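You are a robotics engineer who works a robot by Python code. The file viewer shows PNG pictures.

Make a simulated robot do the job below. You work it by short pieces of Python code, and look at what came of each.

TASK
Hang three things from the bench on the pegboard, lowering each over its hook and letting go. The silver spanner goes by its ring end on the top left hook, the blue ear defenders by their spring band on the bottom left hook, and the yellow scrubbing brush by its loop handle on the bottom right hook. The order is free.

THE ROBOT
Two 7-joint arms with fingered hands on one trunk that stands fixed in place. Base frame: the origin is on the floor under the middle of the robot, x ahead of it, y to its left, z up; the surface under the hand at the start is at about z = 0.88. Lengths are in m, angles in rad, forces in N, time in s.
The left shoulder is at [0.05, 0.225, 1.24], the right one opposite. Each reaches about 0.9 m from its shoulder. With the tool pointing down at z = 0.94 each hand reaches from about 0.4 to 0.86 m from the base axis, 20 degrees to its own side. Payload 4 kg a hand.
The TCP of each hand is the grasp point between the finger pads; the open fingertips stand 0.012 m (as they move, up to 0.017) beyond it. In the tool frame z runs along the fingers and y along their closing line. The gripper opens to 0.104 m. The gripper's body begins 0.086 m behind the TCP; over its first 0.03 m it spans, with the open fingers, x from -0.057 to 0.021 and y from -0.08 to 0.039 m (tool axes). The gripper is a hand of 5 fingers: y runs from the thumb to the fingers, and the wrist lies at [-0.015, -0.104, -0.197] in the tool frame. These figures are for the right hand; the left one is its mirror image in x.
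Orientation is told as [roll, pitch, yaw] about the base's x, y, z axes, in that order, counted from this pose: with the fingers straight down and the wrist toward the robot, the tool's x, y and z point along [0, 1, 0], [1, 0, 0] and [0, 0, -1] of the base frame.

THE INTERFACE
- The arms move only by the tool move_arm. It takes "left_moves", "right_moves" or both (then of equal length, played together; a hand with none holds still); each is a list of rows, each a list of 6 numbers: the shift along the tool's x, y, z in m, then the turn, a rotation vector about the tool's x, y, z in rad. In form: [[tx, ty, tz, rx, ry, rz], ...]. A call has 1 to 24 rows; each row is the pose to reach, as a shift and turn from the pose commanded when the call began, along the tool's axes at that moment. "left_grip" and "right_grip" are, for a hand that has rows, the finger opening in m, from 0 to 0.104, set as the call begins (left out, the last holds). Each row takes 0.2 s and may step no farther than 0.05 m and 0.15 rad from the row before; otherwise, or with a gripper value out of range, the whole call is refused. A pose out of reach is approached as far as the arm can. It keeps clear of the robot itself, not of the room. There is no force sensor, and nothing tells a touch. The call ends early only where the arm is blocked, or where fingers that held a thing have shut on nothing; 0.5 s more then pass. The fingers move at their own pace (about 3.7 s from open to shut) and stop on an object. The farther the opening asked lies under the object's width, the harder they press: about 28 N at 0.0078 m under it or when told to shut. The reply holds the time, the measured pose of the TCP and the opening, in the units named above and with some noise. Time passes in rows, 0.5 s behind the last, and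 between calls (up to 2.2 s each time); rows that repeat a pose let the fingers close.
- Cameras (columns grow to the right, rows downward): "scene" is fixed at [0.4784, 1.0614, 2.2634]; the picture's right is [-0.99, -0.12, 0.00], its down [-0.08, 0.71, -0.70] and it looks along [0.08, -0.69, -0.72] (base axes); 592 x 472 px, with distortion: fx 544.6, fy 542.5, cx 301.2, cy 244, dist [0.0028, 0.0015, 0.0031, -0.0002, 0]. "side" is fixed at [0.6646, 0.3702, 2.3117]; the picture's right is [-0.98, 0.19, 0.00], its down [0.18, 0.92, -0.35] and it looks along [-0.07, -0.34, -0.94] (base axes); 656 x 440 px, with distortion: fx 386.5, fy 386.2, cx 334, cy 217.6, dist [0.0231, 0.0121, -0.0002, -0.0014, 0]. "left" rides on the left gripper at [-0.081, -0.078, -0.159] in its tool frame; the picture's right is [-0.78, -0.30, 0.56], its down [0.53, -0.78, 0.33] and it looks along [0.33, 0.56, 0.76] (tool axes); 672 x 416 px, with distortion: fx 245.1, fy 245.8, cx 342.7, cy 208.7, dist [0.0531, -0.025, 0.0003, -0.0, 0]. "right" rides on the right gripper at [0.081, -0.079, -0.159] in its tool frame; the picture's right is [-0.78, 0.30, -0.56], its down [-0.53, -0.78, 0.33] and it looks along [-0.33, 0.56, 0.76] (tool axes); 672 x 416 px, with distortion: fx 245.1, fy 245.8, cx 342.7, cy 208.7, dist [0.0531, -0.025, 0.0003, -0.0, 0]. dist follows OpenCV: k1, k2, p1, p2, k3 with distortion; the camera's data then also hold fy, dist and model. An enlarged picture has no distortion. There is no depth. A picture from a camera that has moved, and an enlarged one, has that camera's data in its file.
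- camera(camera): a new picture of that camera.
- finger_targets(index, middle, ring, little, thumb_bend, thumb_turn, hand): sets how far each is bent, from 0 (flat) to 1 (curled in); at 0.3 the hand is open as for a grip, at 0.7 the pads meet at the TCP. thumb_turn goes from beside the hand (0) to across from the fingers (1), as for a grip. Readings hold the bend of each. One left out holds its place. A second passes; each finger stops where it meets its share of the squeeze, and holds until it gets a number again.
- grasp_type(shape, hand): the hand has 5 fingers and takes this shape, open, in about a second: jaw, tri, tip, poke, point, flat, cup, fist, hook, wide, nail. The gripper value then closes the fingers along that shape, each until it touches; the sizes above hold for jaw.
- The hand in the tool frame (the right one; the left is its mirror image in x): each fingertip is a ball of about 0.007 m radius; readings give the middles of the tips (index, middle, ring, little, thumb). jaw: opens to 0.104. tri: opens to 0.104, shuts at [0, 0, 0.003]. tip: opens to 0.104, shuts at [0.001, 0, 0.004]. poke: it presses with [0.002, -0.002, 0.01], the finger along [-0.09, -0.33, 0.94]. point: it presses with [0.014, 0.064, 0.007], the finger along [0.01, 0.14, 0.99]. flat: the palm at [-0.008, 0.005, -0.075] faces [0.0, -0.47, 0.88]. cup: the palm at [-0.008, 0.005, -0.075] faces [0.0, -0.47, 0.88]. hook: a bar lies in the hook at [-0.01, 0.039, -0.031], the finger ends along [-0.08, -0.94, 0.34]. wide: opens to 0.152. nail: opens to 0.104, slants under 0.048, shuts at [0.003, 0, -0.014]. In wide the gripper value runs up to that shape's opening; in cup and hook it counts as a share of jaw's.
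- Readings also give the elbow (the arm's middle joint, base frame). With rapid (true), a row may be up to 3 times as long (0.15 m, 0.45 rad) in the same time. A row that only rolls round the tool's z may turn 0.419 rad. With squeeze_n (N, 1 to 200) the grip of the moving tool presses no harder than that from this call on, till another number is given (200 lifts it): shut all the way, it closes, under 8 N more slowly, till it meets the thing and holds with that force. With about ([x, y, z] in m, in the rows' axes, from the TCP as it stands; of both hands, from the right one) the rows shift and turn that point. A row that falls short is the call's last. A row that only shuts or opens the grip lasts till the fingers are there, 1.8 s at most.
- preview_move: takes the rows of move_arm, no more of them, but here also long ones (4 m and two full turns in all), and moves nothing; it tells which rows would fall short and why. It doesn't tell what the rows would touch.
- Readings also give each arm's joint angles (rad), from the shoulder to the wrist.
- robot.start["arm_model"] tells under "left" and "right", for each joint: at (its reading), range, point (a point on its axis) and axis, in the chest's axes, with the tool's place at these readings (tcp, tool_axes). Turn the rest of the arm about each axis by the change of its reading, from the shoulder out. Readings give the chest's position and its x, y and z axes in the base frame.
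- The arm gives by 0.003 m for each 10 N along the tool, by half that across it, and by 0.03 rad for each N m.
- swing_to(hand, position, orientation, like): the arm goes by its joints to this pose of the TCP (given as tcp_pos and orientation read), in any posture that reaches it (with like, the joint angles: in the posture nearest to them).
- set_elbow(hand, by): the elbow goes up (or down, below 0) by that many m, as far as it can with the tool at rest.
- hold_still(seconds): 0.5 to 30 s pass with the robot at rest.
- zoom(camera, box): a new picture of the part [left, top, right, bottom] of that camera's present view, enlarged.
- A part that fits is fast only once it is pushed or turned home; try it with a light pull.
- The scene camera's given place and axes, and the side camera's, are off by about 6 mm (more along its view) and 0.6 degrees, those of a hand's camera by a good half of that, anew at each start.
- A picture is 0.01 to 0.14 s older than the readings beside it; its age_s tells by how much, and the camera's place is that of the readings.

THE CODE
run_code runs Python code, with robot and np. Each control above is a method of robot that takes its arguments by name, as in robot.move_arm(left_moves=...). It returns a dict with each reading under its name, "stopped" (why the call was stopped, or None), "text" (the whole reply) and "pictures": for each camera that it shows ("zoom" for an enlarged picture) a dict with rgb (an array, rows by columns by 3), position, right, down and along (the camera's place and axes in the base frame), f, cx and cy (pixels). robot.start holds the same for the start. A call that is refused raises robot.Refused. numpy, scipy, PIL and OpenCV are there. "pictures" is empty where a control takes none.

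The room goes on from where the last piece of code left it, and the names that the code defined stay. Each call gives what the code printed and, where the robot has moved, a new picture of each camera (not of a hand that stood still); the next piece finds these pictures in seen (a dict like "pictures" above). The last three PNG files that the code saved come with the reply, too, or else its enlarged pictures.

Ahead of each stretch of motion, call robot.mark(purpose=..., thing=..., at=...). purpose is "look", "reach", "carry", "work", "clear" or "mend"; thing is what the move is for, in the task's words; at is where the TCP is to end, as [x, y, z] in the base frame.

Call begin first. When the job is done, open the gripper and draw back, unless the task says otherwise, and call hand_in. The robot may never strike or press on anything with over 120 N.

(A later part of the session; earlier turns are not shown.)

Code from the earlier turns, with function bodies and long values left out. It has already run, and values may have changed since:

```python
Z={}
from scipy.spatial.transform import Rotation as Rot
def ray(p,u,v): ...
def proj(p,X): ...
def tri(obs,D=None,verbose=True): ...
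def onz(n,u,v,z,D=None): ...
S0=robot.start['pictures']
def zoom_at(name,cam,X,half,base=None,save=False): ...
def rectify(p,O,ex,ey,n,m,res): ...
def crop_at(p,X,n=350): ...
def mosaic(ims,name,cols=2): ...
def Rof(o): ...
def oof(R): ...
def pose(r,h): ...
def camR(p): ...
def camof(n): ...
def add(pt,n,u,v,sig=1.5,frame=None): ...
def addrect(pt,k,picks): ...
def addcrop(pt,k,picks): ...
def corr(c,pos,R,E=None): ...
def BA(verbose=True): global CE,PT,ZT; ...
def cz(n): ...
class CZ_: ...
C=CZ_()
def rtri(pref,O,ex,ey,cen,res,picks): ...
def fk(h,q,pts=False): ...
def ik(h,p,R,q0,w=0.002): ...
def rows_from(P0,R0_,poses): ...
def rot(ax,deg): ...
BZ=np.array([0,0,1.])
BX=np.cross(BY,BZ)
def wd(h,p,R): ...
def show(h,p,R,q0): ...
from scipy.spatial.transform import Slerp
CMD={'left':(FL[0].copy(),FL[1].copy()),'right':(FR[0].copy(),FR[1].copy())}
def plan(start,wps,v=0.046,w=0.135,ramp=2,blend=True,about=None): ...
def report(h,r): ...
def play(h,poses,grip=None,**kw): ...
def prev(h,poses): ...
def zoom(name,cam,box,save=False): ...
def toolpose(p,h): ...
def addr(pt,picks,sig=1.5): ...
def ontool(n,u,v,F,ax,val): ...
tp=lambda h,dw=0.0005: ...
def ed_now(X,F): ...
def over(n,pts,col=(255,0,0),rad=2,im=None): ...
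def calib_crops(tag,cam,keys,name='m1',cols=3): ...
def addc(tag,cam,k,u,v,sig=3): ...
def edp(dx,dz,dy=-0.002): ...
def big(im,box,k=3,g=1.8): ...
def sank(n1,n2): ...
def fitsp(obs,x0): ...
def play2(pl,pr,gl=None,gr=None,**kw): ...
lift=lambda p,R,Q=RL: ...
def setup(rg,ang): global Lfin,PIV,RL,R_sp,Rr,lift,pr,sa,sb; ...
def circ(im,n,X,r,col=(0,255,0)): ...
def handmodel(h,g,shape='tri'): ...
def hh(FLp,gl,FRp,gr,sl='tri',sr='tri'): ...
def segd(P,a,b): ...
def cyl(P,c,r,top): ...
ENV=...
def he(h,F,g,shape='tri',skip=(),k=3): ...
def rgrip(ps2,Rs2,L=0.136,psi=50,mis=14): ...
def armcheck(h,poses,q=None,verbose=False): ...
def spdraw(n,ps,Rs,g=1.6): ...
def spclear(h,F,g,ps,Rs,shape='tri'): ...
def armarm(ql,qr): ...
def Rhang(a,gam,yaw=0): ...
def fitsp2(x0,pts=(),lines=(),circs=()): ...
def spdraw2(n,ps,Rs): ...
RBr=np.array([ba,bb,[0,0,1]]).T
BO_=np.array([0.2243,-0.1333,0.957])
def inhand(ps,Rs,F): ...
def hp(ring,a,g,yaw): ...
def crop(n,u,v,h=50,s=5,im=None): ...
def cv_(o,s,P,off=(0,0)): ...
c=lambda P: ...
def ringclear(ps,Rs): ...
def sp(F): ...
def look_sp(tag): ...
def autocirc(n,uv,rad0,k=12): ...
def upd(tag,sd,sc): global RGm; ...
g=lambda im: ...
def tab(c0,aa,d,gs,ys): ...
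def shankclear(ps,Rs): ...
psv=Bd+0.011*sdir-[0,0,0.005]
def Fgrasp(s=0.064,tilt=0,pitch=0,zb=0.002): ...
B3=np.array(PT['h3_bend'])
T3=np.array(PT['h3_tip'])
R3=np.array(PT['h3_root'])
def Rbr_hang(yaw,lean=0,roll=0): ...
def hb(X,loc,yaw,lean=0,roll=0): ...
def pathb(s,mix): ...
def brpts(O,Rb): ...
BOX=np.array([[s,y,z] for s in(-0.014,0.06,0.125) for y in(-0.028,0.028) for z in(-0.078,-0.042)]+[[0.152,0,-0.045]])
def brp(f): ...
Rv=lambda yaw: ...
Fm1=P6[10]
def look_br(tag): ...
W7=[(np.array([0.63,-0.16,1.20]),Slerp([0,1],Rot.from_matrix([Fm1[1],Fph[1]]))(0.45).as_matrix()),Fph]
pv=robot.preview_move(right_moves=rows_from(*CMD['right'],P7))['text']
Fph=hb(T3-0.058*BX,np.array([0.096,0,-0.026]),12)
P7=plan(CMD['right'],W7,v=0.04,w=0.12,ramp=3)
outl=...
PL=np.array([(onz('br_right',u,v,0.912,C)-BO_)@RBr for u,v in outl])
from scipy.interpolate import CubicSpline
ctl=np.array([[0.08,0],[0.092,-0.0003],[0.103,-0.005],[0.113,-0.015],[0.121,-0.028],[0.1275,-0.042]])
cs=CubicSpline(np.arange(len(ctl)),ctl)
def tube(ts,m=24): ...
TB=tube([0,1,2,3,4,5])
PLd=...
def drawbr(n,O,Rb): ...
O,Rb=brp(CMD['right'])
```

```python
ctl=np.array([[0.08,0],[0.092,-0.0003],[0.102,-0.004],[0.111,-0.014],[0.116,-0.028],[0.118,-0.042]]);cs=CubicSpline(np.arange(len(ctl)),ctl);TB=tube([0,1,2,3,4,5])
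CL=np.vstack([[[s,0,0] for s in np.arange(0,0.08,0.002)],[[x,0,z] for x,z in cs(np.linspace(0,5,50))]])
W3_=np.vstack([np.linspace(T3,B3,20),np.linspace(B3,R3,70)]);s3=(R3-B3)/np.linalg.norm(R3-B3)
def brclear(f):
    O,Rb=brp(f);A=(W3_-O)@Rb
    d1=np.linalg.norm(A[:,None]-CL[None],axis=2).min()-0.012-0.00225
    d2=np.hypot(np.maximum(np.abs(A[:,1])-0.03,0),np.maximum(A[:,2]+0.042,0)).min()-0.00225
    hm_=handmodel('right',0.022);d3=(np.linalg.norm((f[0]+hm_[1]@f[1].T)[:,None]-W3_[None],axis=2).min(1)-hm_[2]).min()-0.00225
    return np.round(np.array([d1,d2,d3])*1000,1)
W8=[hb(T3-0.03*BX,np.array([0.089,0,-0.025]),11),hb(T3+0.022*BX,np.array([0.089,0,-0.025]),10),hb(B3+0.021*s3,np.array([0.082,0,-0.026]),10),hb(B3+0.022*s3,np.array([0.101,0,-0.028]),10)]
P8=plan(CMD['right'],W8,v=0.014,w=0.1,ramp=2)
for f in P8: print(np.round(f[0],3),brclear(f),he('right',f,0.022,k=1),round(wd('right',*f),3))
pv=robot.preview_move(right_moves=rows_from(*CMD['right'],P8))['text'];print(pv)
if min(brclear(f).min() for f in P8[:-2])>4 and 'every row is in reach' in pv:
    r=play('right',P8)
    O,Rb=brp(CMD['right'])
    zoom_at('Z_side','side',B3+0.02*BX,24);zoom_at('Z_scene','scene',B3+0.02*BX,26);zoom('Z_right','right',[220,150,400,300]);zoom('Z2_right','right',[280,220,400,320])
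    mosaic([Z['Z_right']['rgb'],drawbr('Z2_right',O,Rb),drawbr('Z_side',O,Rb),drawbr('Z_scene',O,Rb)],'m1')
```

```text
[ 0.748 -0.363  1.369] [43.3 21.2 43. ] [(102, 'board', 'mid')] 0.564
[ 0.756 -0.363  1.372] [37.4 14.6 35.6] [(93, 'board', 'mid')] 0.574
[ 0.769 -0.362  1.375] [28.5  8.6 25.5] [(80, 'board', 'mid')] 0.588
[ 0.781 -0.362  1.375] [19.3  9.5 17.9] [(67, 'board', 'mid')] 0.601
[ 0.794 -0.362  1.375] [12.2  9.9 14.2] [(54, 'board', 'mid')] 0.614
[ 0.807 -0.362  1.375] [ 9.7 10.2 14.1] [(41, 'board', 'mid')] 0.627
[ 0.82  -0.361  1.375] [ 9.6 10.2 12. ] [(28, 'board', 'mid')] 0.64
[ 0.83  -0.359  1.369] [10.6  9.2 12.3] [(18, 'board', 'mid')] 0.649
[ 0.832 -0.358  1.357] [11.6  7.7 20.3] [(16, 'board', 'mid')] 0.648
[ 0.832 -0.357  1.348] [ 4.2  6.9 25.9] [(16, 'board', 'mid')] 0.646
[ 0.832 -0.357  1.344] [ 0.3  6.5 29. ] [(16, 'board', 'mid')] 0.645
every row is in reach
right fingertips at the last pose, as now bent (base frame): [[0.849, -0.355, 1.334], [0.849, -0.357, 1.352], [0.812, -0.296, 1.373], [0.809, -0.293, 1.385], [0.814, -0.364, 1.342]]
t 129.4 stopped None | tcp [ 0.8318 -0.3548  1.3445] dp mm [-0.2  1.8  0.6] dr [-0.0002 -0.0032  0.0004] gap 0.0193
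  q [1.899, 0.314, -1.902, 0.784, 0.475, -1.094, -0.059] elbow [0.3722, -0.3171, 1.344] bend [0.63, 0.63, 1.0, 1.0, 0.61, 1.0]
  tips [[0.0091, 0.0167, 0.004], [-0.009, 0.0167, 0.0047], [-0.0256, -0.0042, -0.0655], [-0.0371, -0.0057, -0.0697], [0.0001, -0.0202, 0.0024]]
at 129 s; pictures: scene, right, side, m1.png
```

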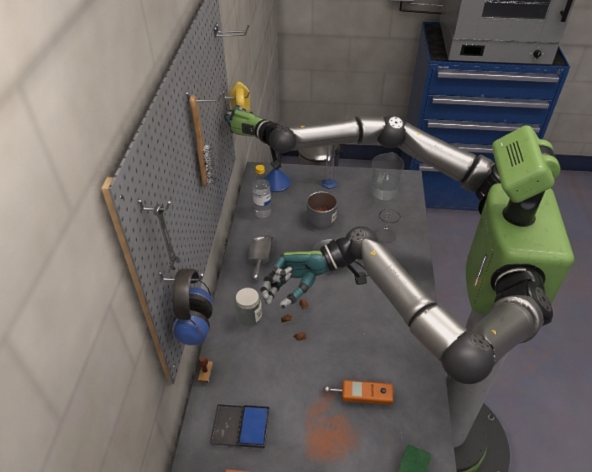

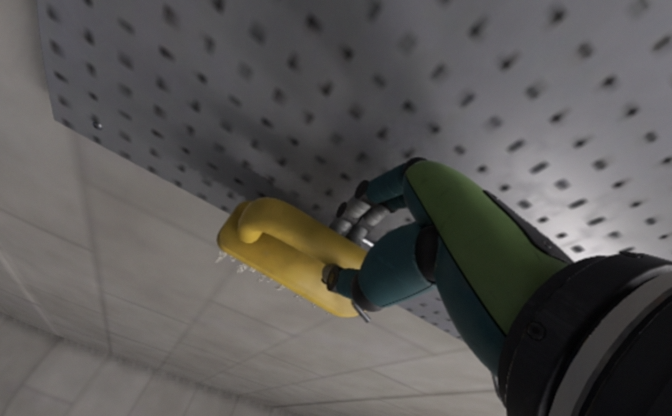

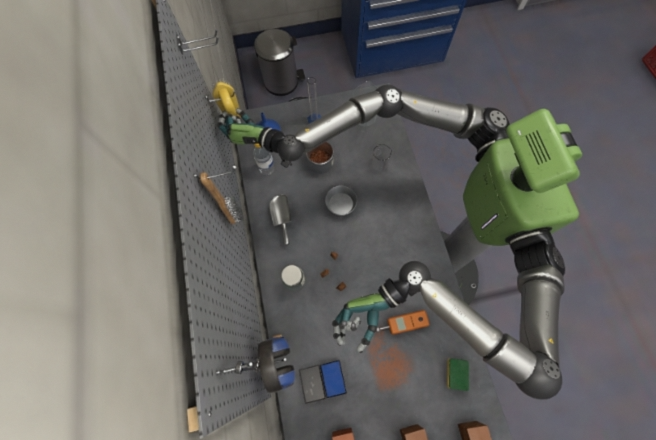

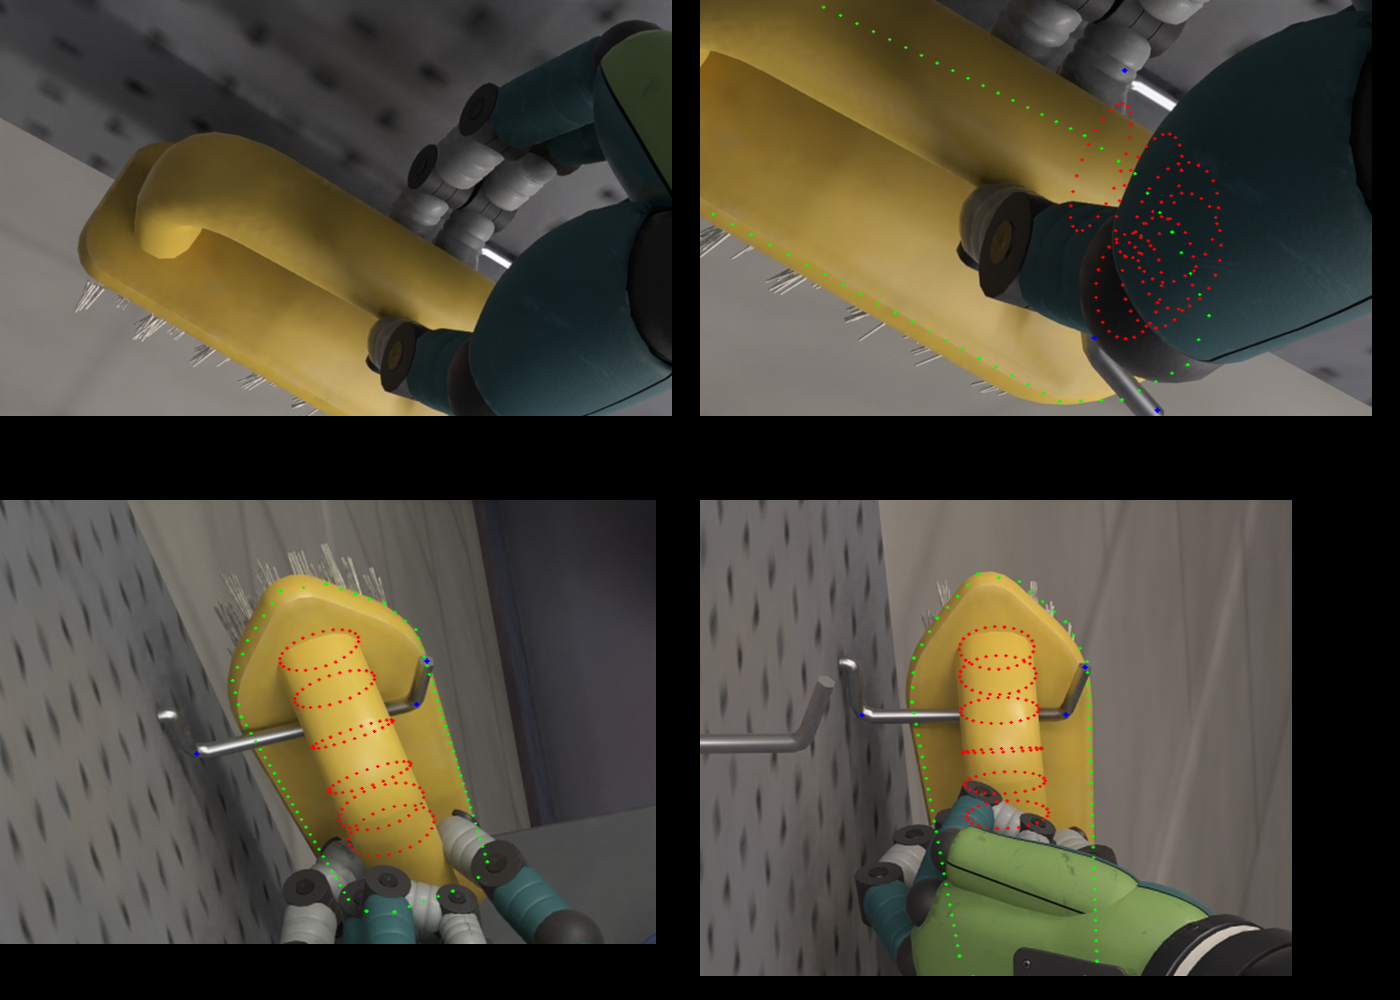

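```python
F=CMD['right'];zt=F[1][:,2]
Fr2=(np.array([0.62,-0.27,1.27]),rot(BZ,22)@F[1])
Pd=plan(F,[(F[0]-0.035*zt,F[1]),(F[0]-0.06*zt-0.04*BX,F[1]),Fr2],v=0.035,ramp=3)
O,Rb=brp(F);hm_=handmodel('right',0.042)
for f in Pd: print(np.round(f[0],3),round(float((np.linalg.norm((f[0]+hm_[1]@f[1].T)[:,None]-(O+CL@Rb.T)[None],axis=2).min(1)-hm_[2]).min()-0.013)*1000,1),he('right',f,0.042,k=1),hh(CMD['left'],0.034,f,0.042)[0])
armcheck('right',Pd)
pv=robot.preview_move(right_moves=rows_from(*CMD['right'],Pd))['text'];print(pv)
robot.mark(purpose='clear',thing='yellow scrubbing brush',at=[float(x) for x in Fr2[0]])
r=play('right',[F],grip=0.042)
zoom_at('ZA_side','side',B3+0.02*BX-[0,0,0.03],28);zoom_at('ZA_scene','scene',B3+0.02*BX,26);zoom('ZA_right','right',[220,150,400,320])
mosaic([Z['Z_right']['rgb'],Z['ZA_right']['rgb'],Z['ZA_side']['rgb'],Z['ZA_scene']['rgb']],'m1')
```

```text
[ 0.831 -0.348  1.345] 5.6 [(12, 'board', 'mid')] 384.1
[ 0.827 -0.332  1.346] 13.3 [(15, 'board', 'mid')] 367.5
[ 0.811 -0.313  1.347] 26.6 [(31, 'board', 'mid')] 344.0
[ 0.78  -0.301  1.348] 42.9 [(62, 'board', 'mid')] 320.8
[ 0.748 -0.292  1.345] 69.5 [(96, 'board', 'mid')] 306.4
[ 0.716 -0.284  1.336] 98.8 [(130, 'board', 'mid')] 299.0
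[ 0.687 -0.277  1.321] 127.5 [(162, 'board', 'mid')] 299.6
[ 0.659 -0.273  1.302] 154.5 [(191, 'board', 'mid')] 307.6
[ 0.639 -0.271  1.287] 173.4 [(212, 'board', 'mid')] 318.0
[ 0.626 -0.27   1.276] 185.5 [(226, 'board', 'mid')] 326.7
[ 0.62 -0.27  1.27] 191.3 [(232, 'board', 'mid')] 331.6
right arm clearance [(62, 'trunk'), (161, 'board'), (273, 'jug'), (279, 'beaker')] q end [ 2.04  0.83 -1.94  2.09  0.3  -1.45  0.2 ] limit margin [0.91 0.68 0.63 0.42 2.38 0.56 2.81] max step 0.24 elbow [ 0.2759 -0.4713  1.3458]
every row is in reach
right fingertips at the last pose, as now bent (base frame): [[0.635, -0.263, 1.261], [0.636, -0.264, 1.279], [0.578, -0.221, 1.299], [0.575, -0.22, 1.312], [0.606, -0.284, 1.27]]
t 131.1 stopped None | tcp [ 0.8319 -0.3546  1.3445] dp mm [-0.1  2.   0.6] dr [-0.0002 -0.0032  0.0004] gap 0.0418
  q [1.899, 0.312, -1.902, 0.784, 0.475, -1.094, -0.059] elbow [0.3722, -0.3171, 1.344] bend [0.54, 0.54, 0.96, 0.97, 0.54, 1.0]
  tips [[0.009, 0.0278, 0.0039], [-0.0085, 0.0286, 0.004], [-0.0251, -0.0076, -0.0571], [-0.0363, -0.0082, -0.0616], [-0.002, -0.0294, 0.0029]]
at 131 s; pictures: scene, right, side, m1.png
```

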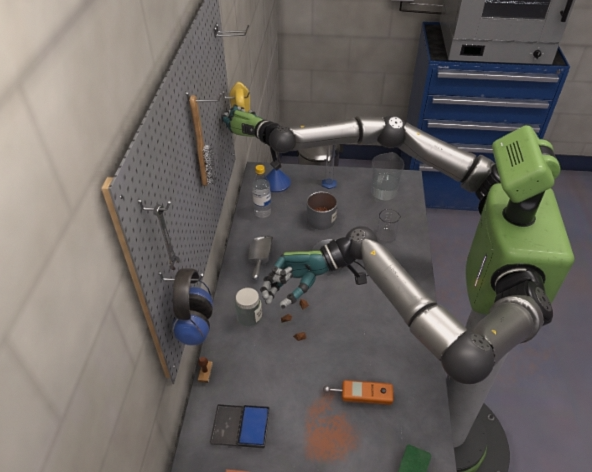

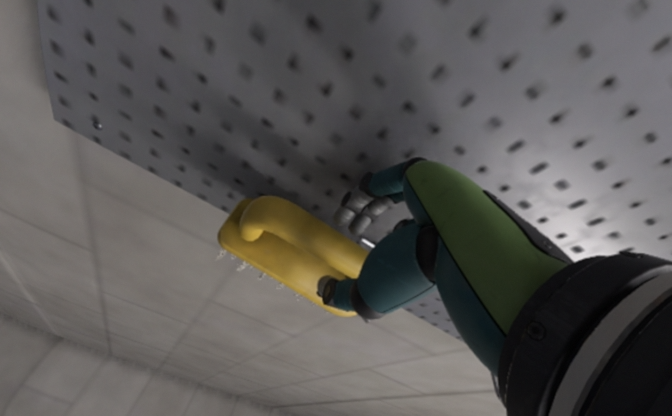

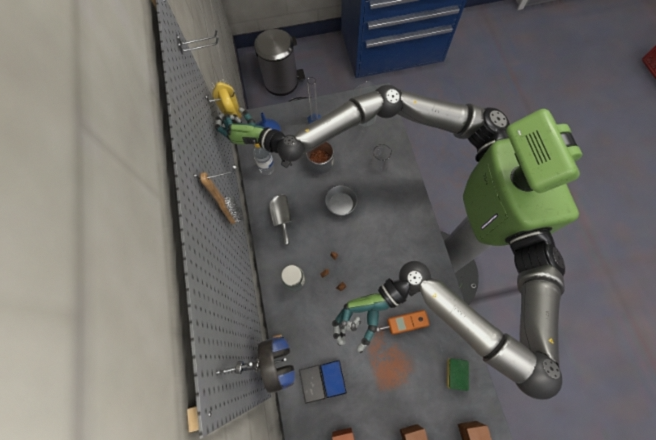

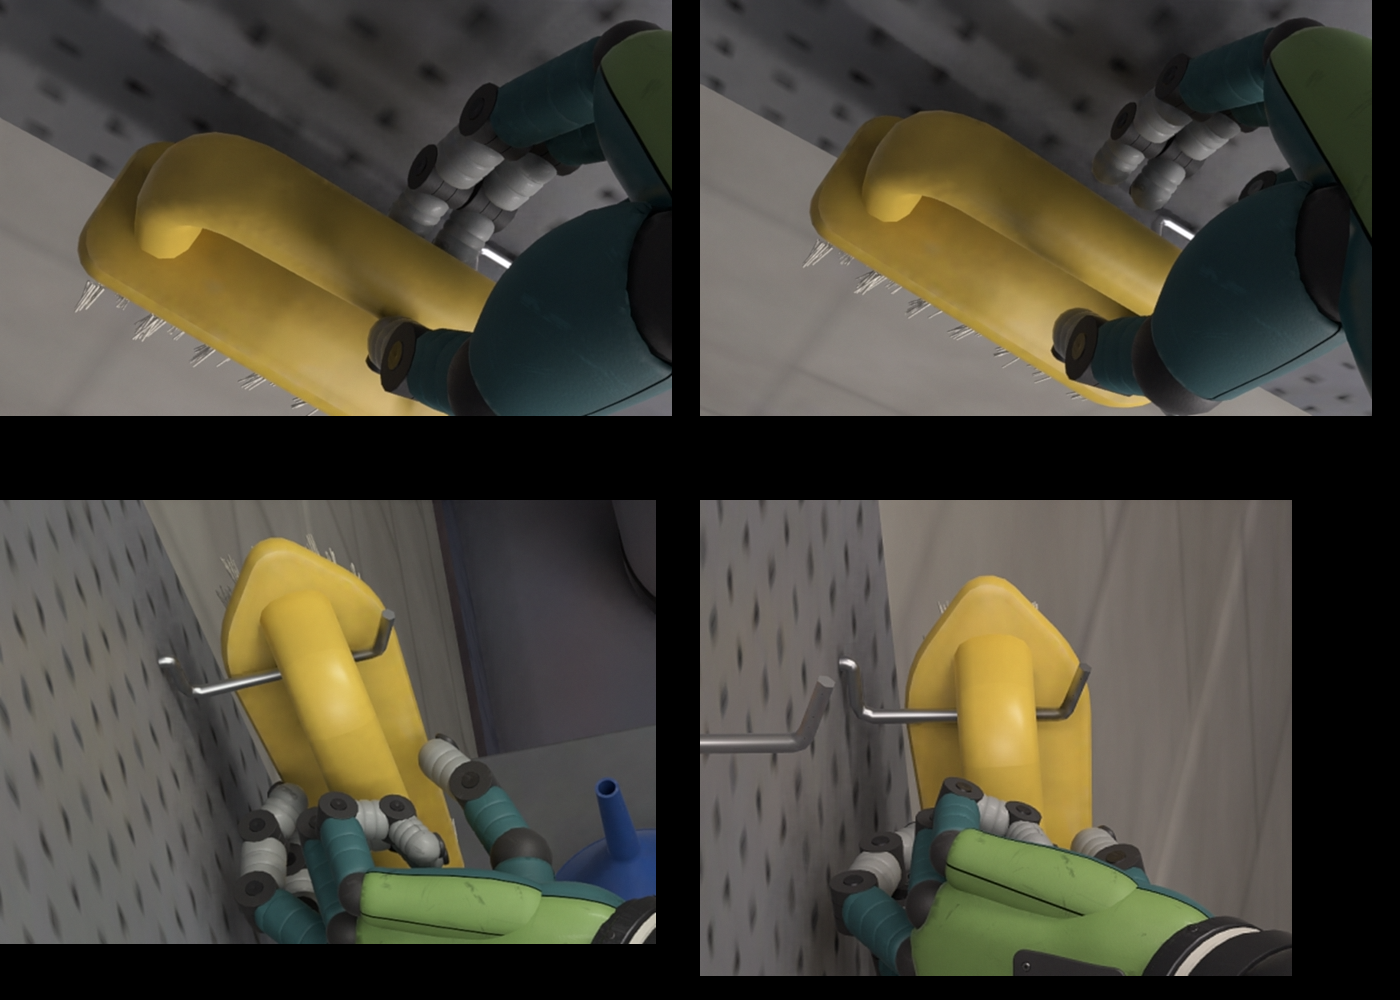

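```python
r=play('right',Pd)
zoom_at('ZB_side','side',B3+0.02*BX-[0,0,0.04],32);zoom_at('ZB_scene','scene',B3+0.02*BX-[0,0,0.04],36)
zoom_at('ZC_scene','scene',np.array([0.82,0.35,1.42]),85);zoom('ZB_right','right',[200,100,460,320])
mosaic([Z[n]['rgb'] for n in ['ZB_side','ZB_scene','ZC_scene','ZB_right']],'m1')
now={c_:robot.camera(camera=c_)['pictures'][c_]['rgb'] for c_ in('scene','side')}
mosaic([S0['scene']['rgb'],now['scene'],S0['side']['rgb'],now['side']],'m0')
```

```text
t 136.4 stopped None | tcp [ 0.6199 -0.2706  1.2688] dp mm [-0.1 -0.6 -1.2] dr [ 0.0028 -0.0004  0.0014] gap 0.0418
  q [2.061, 0.829, -1.965, 2.089, 0.309, -1.44, 0.215] elbow [0.2733, -0.4716, 1.3495] bend [0.54, 0.54, 0.95, 0.96, 0.55, 1.0]
  tips [[0.009, 0.0278, 0.0039], [-0.0085, 0.0286, 0.004], [-0.025, -0.0072, -0.0559], [-0.0363, -0.0082, -0.0616], [-0.0003, -0.0293, 0.0023]]
at 136 s; pictures: scene, right, side, m1.png, m0.png
```

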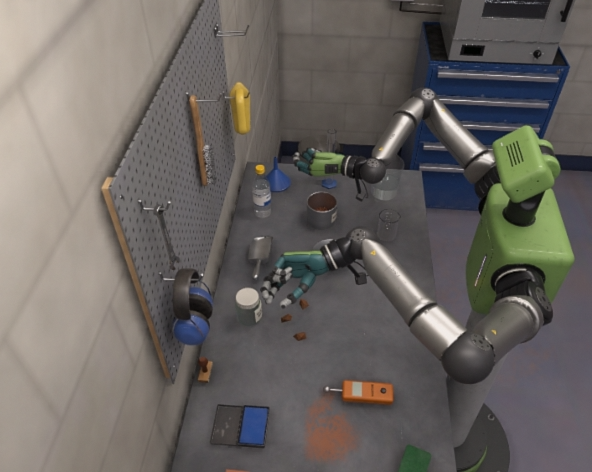

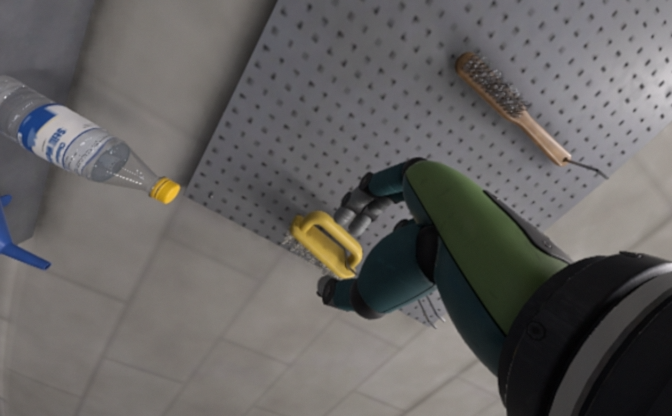

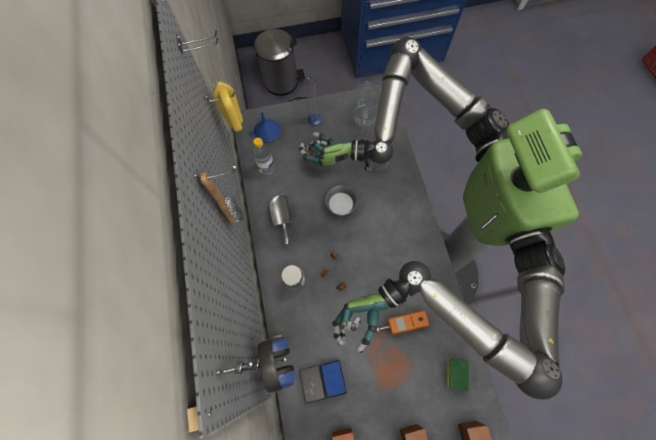

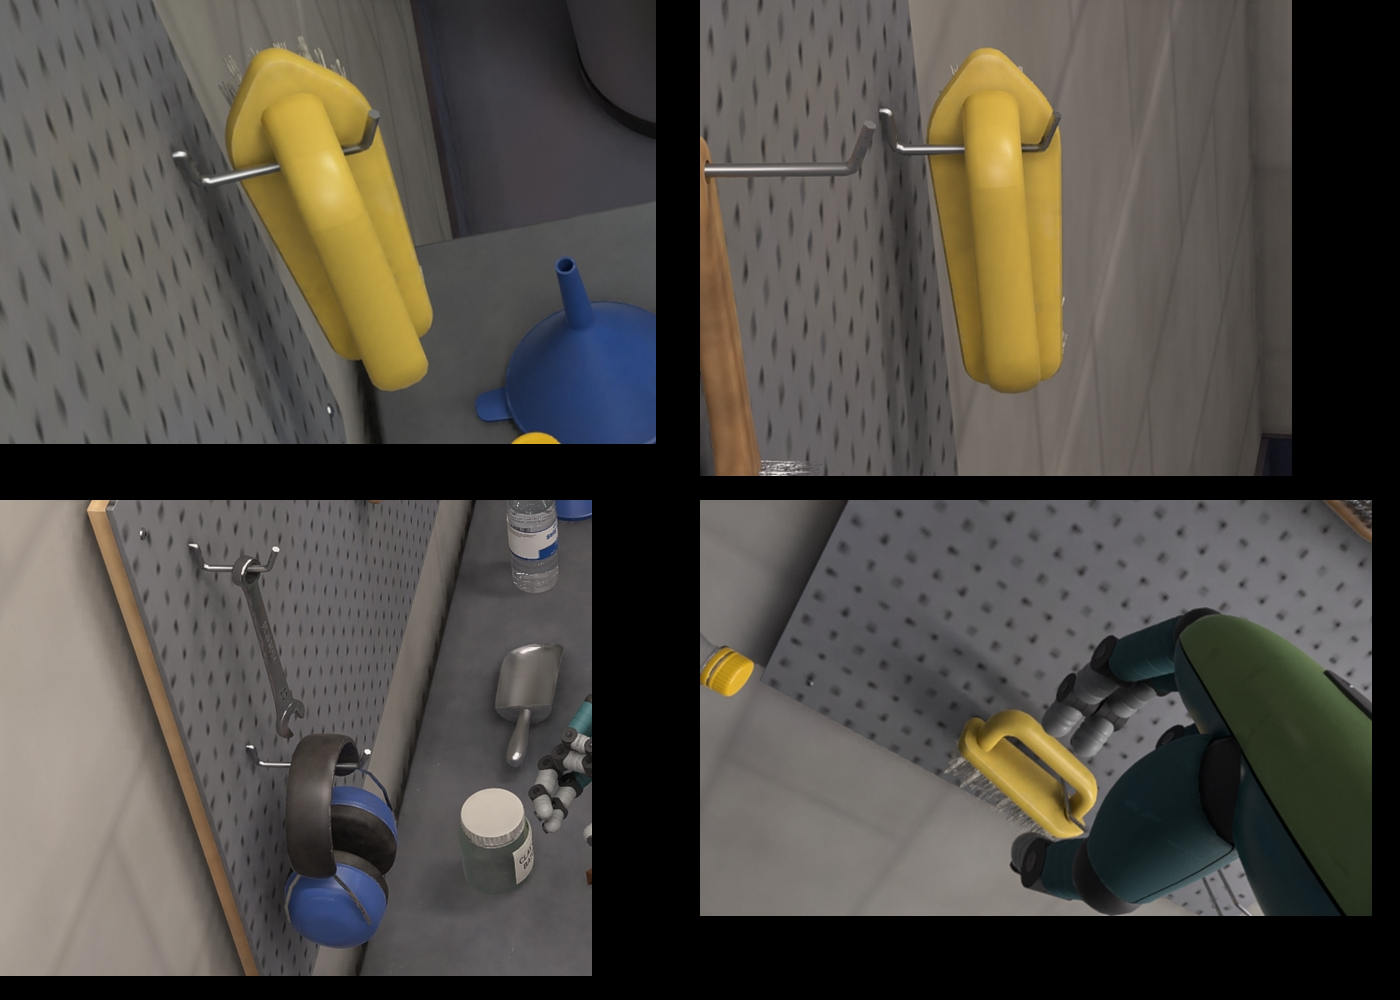

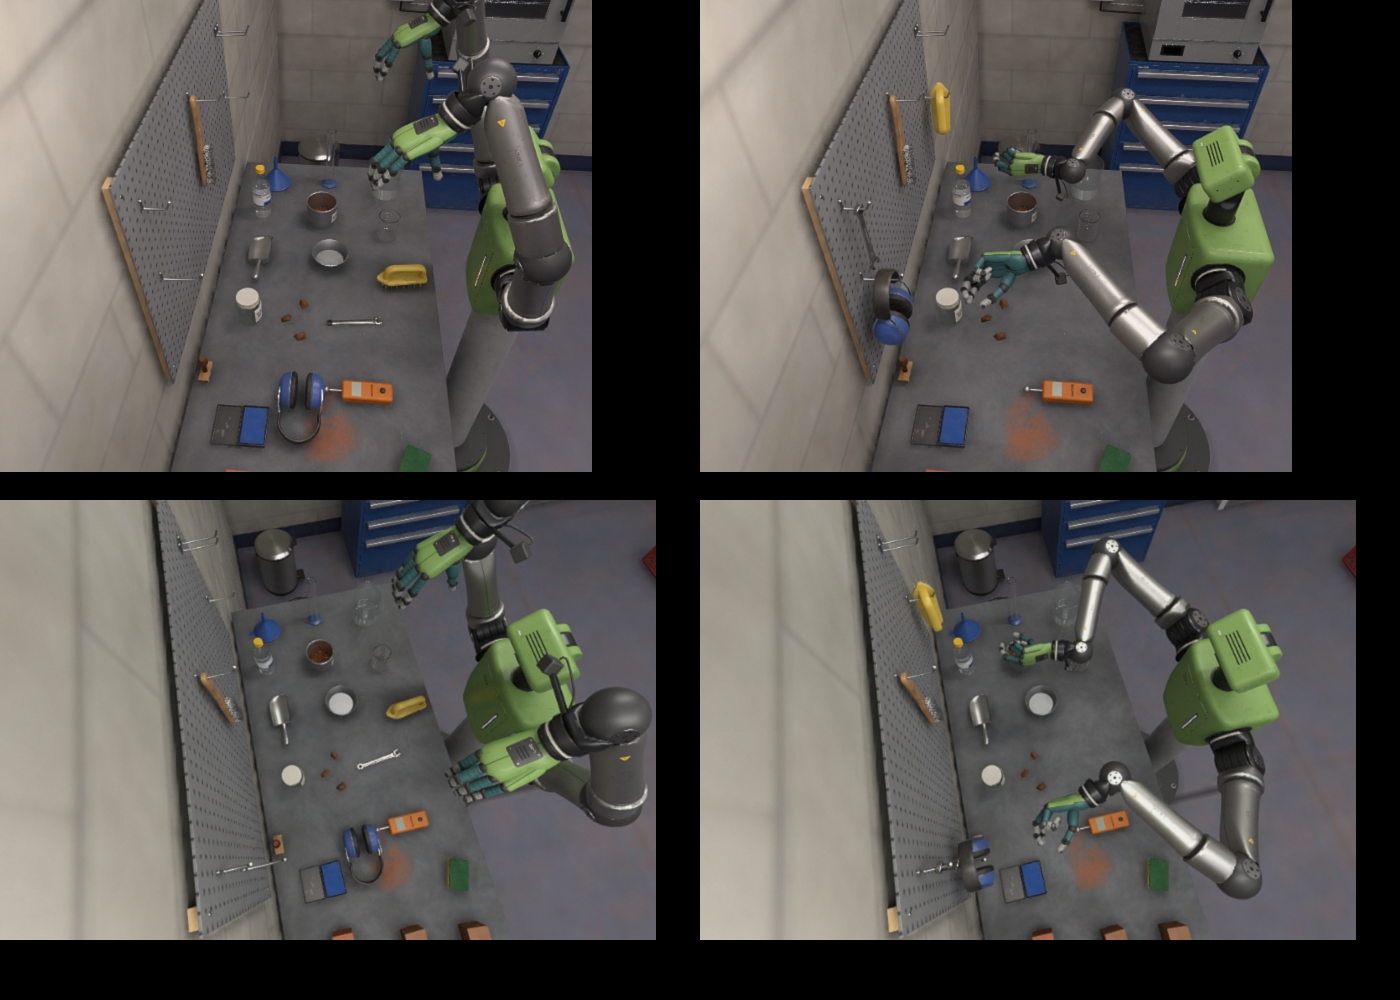

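```python
def snap(t):
    zoom_at(t+'_side','side',B3+0.02*BX-[0,0,0.04],32)
    im=Z[t+'_side']['rgb'].astype(int);m=(im[...,0]-im[...,2]>60)&(im[...,1]-im[...,2]>40);m[425:]=0
    ys,xs=np.nonzero(m);return round(xs.mean(),1),round(ys.mean(),1),ys.min(),ys.max()
print(snap('ZD'))
rr=robot.hold_still(seconds=3);print(rr['t'],snap('ZE'))
rr=robot.hold_still(seconds=0.7);print(rr['t'],snap('ZF'))
zoom_at('ZF_scene','scene',psv,22);zoom_at('ZG_scene','scene',np.array([0.81,0.348,1.37]),36);zoom('ZF_right','right',[280,200,380,290])
mosaic([Z[n]['rgb'] for n in ['ZF_side','ZF_scene','ZG_scene','ZF_right']],'m1')
```

```text
(np.float64(333.6), np.float64(211.1), np.int64(48), np.int64(389))
139.5 (np.float64(333.6), np.float64(211.2), np.int64(48), np.int64(389))
140.2 (np.float64(333.6), np.float64(211.2), np.int64(48), np.int64(389))
at 140 s; pictures: scene, side, m1.png
```

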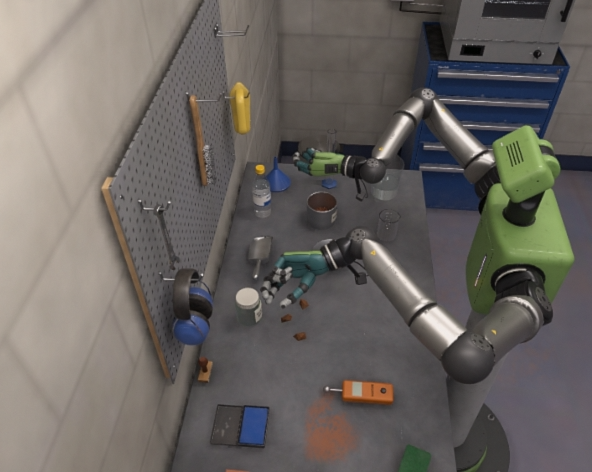

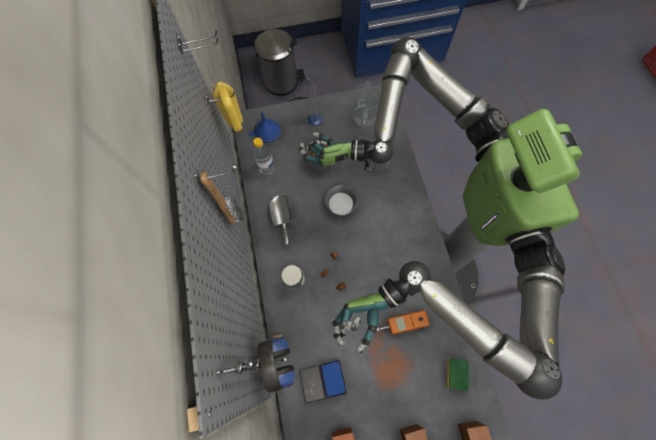

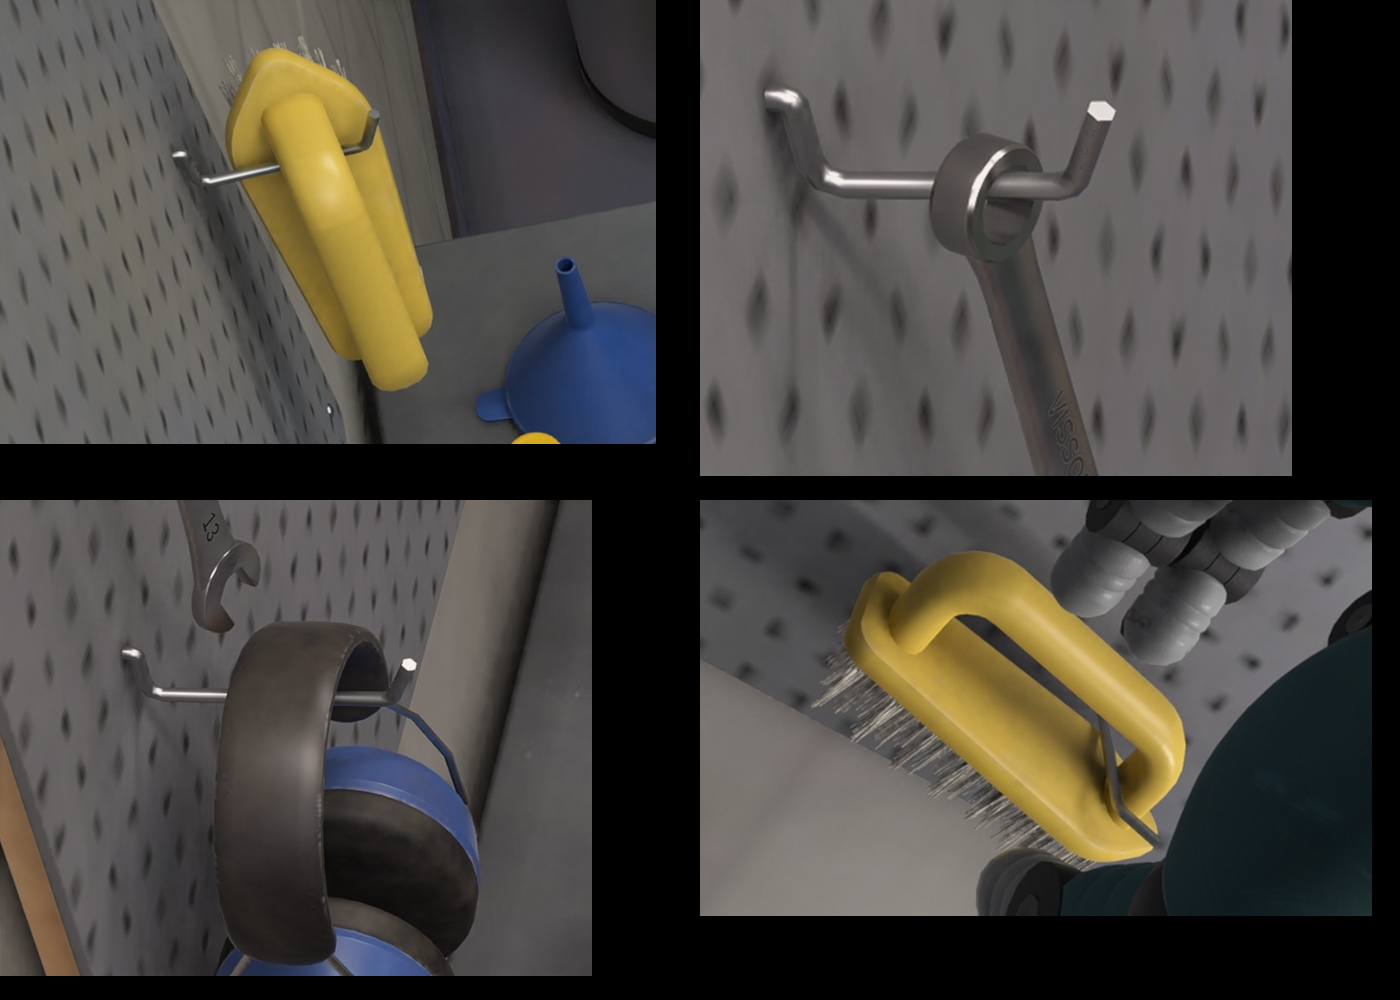

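Request:
hand_in()

```text
Handed in.
```

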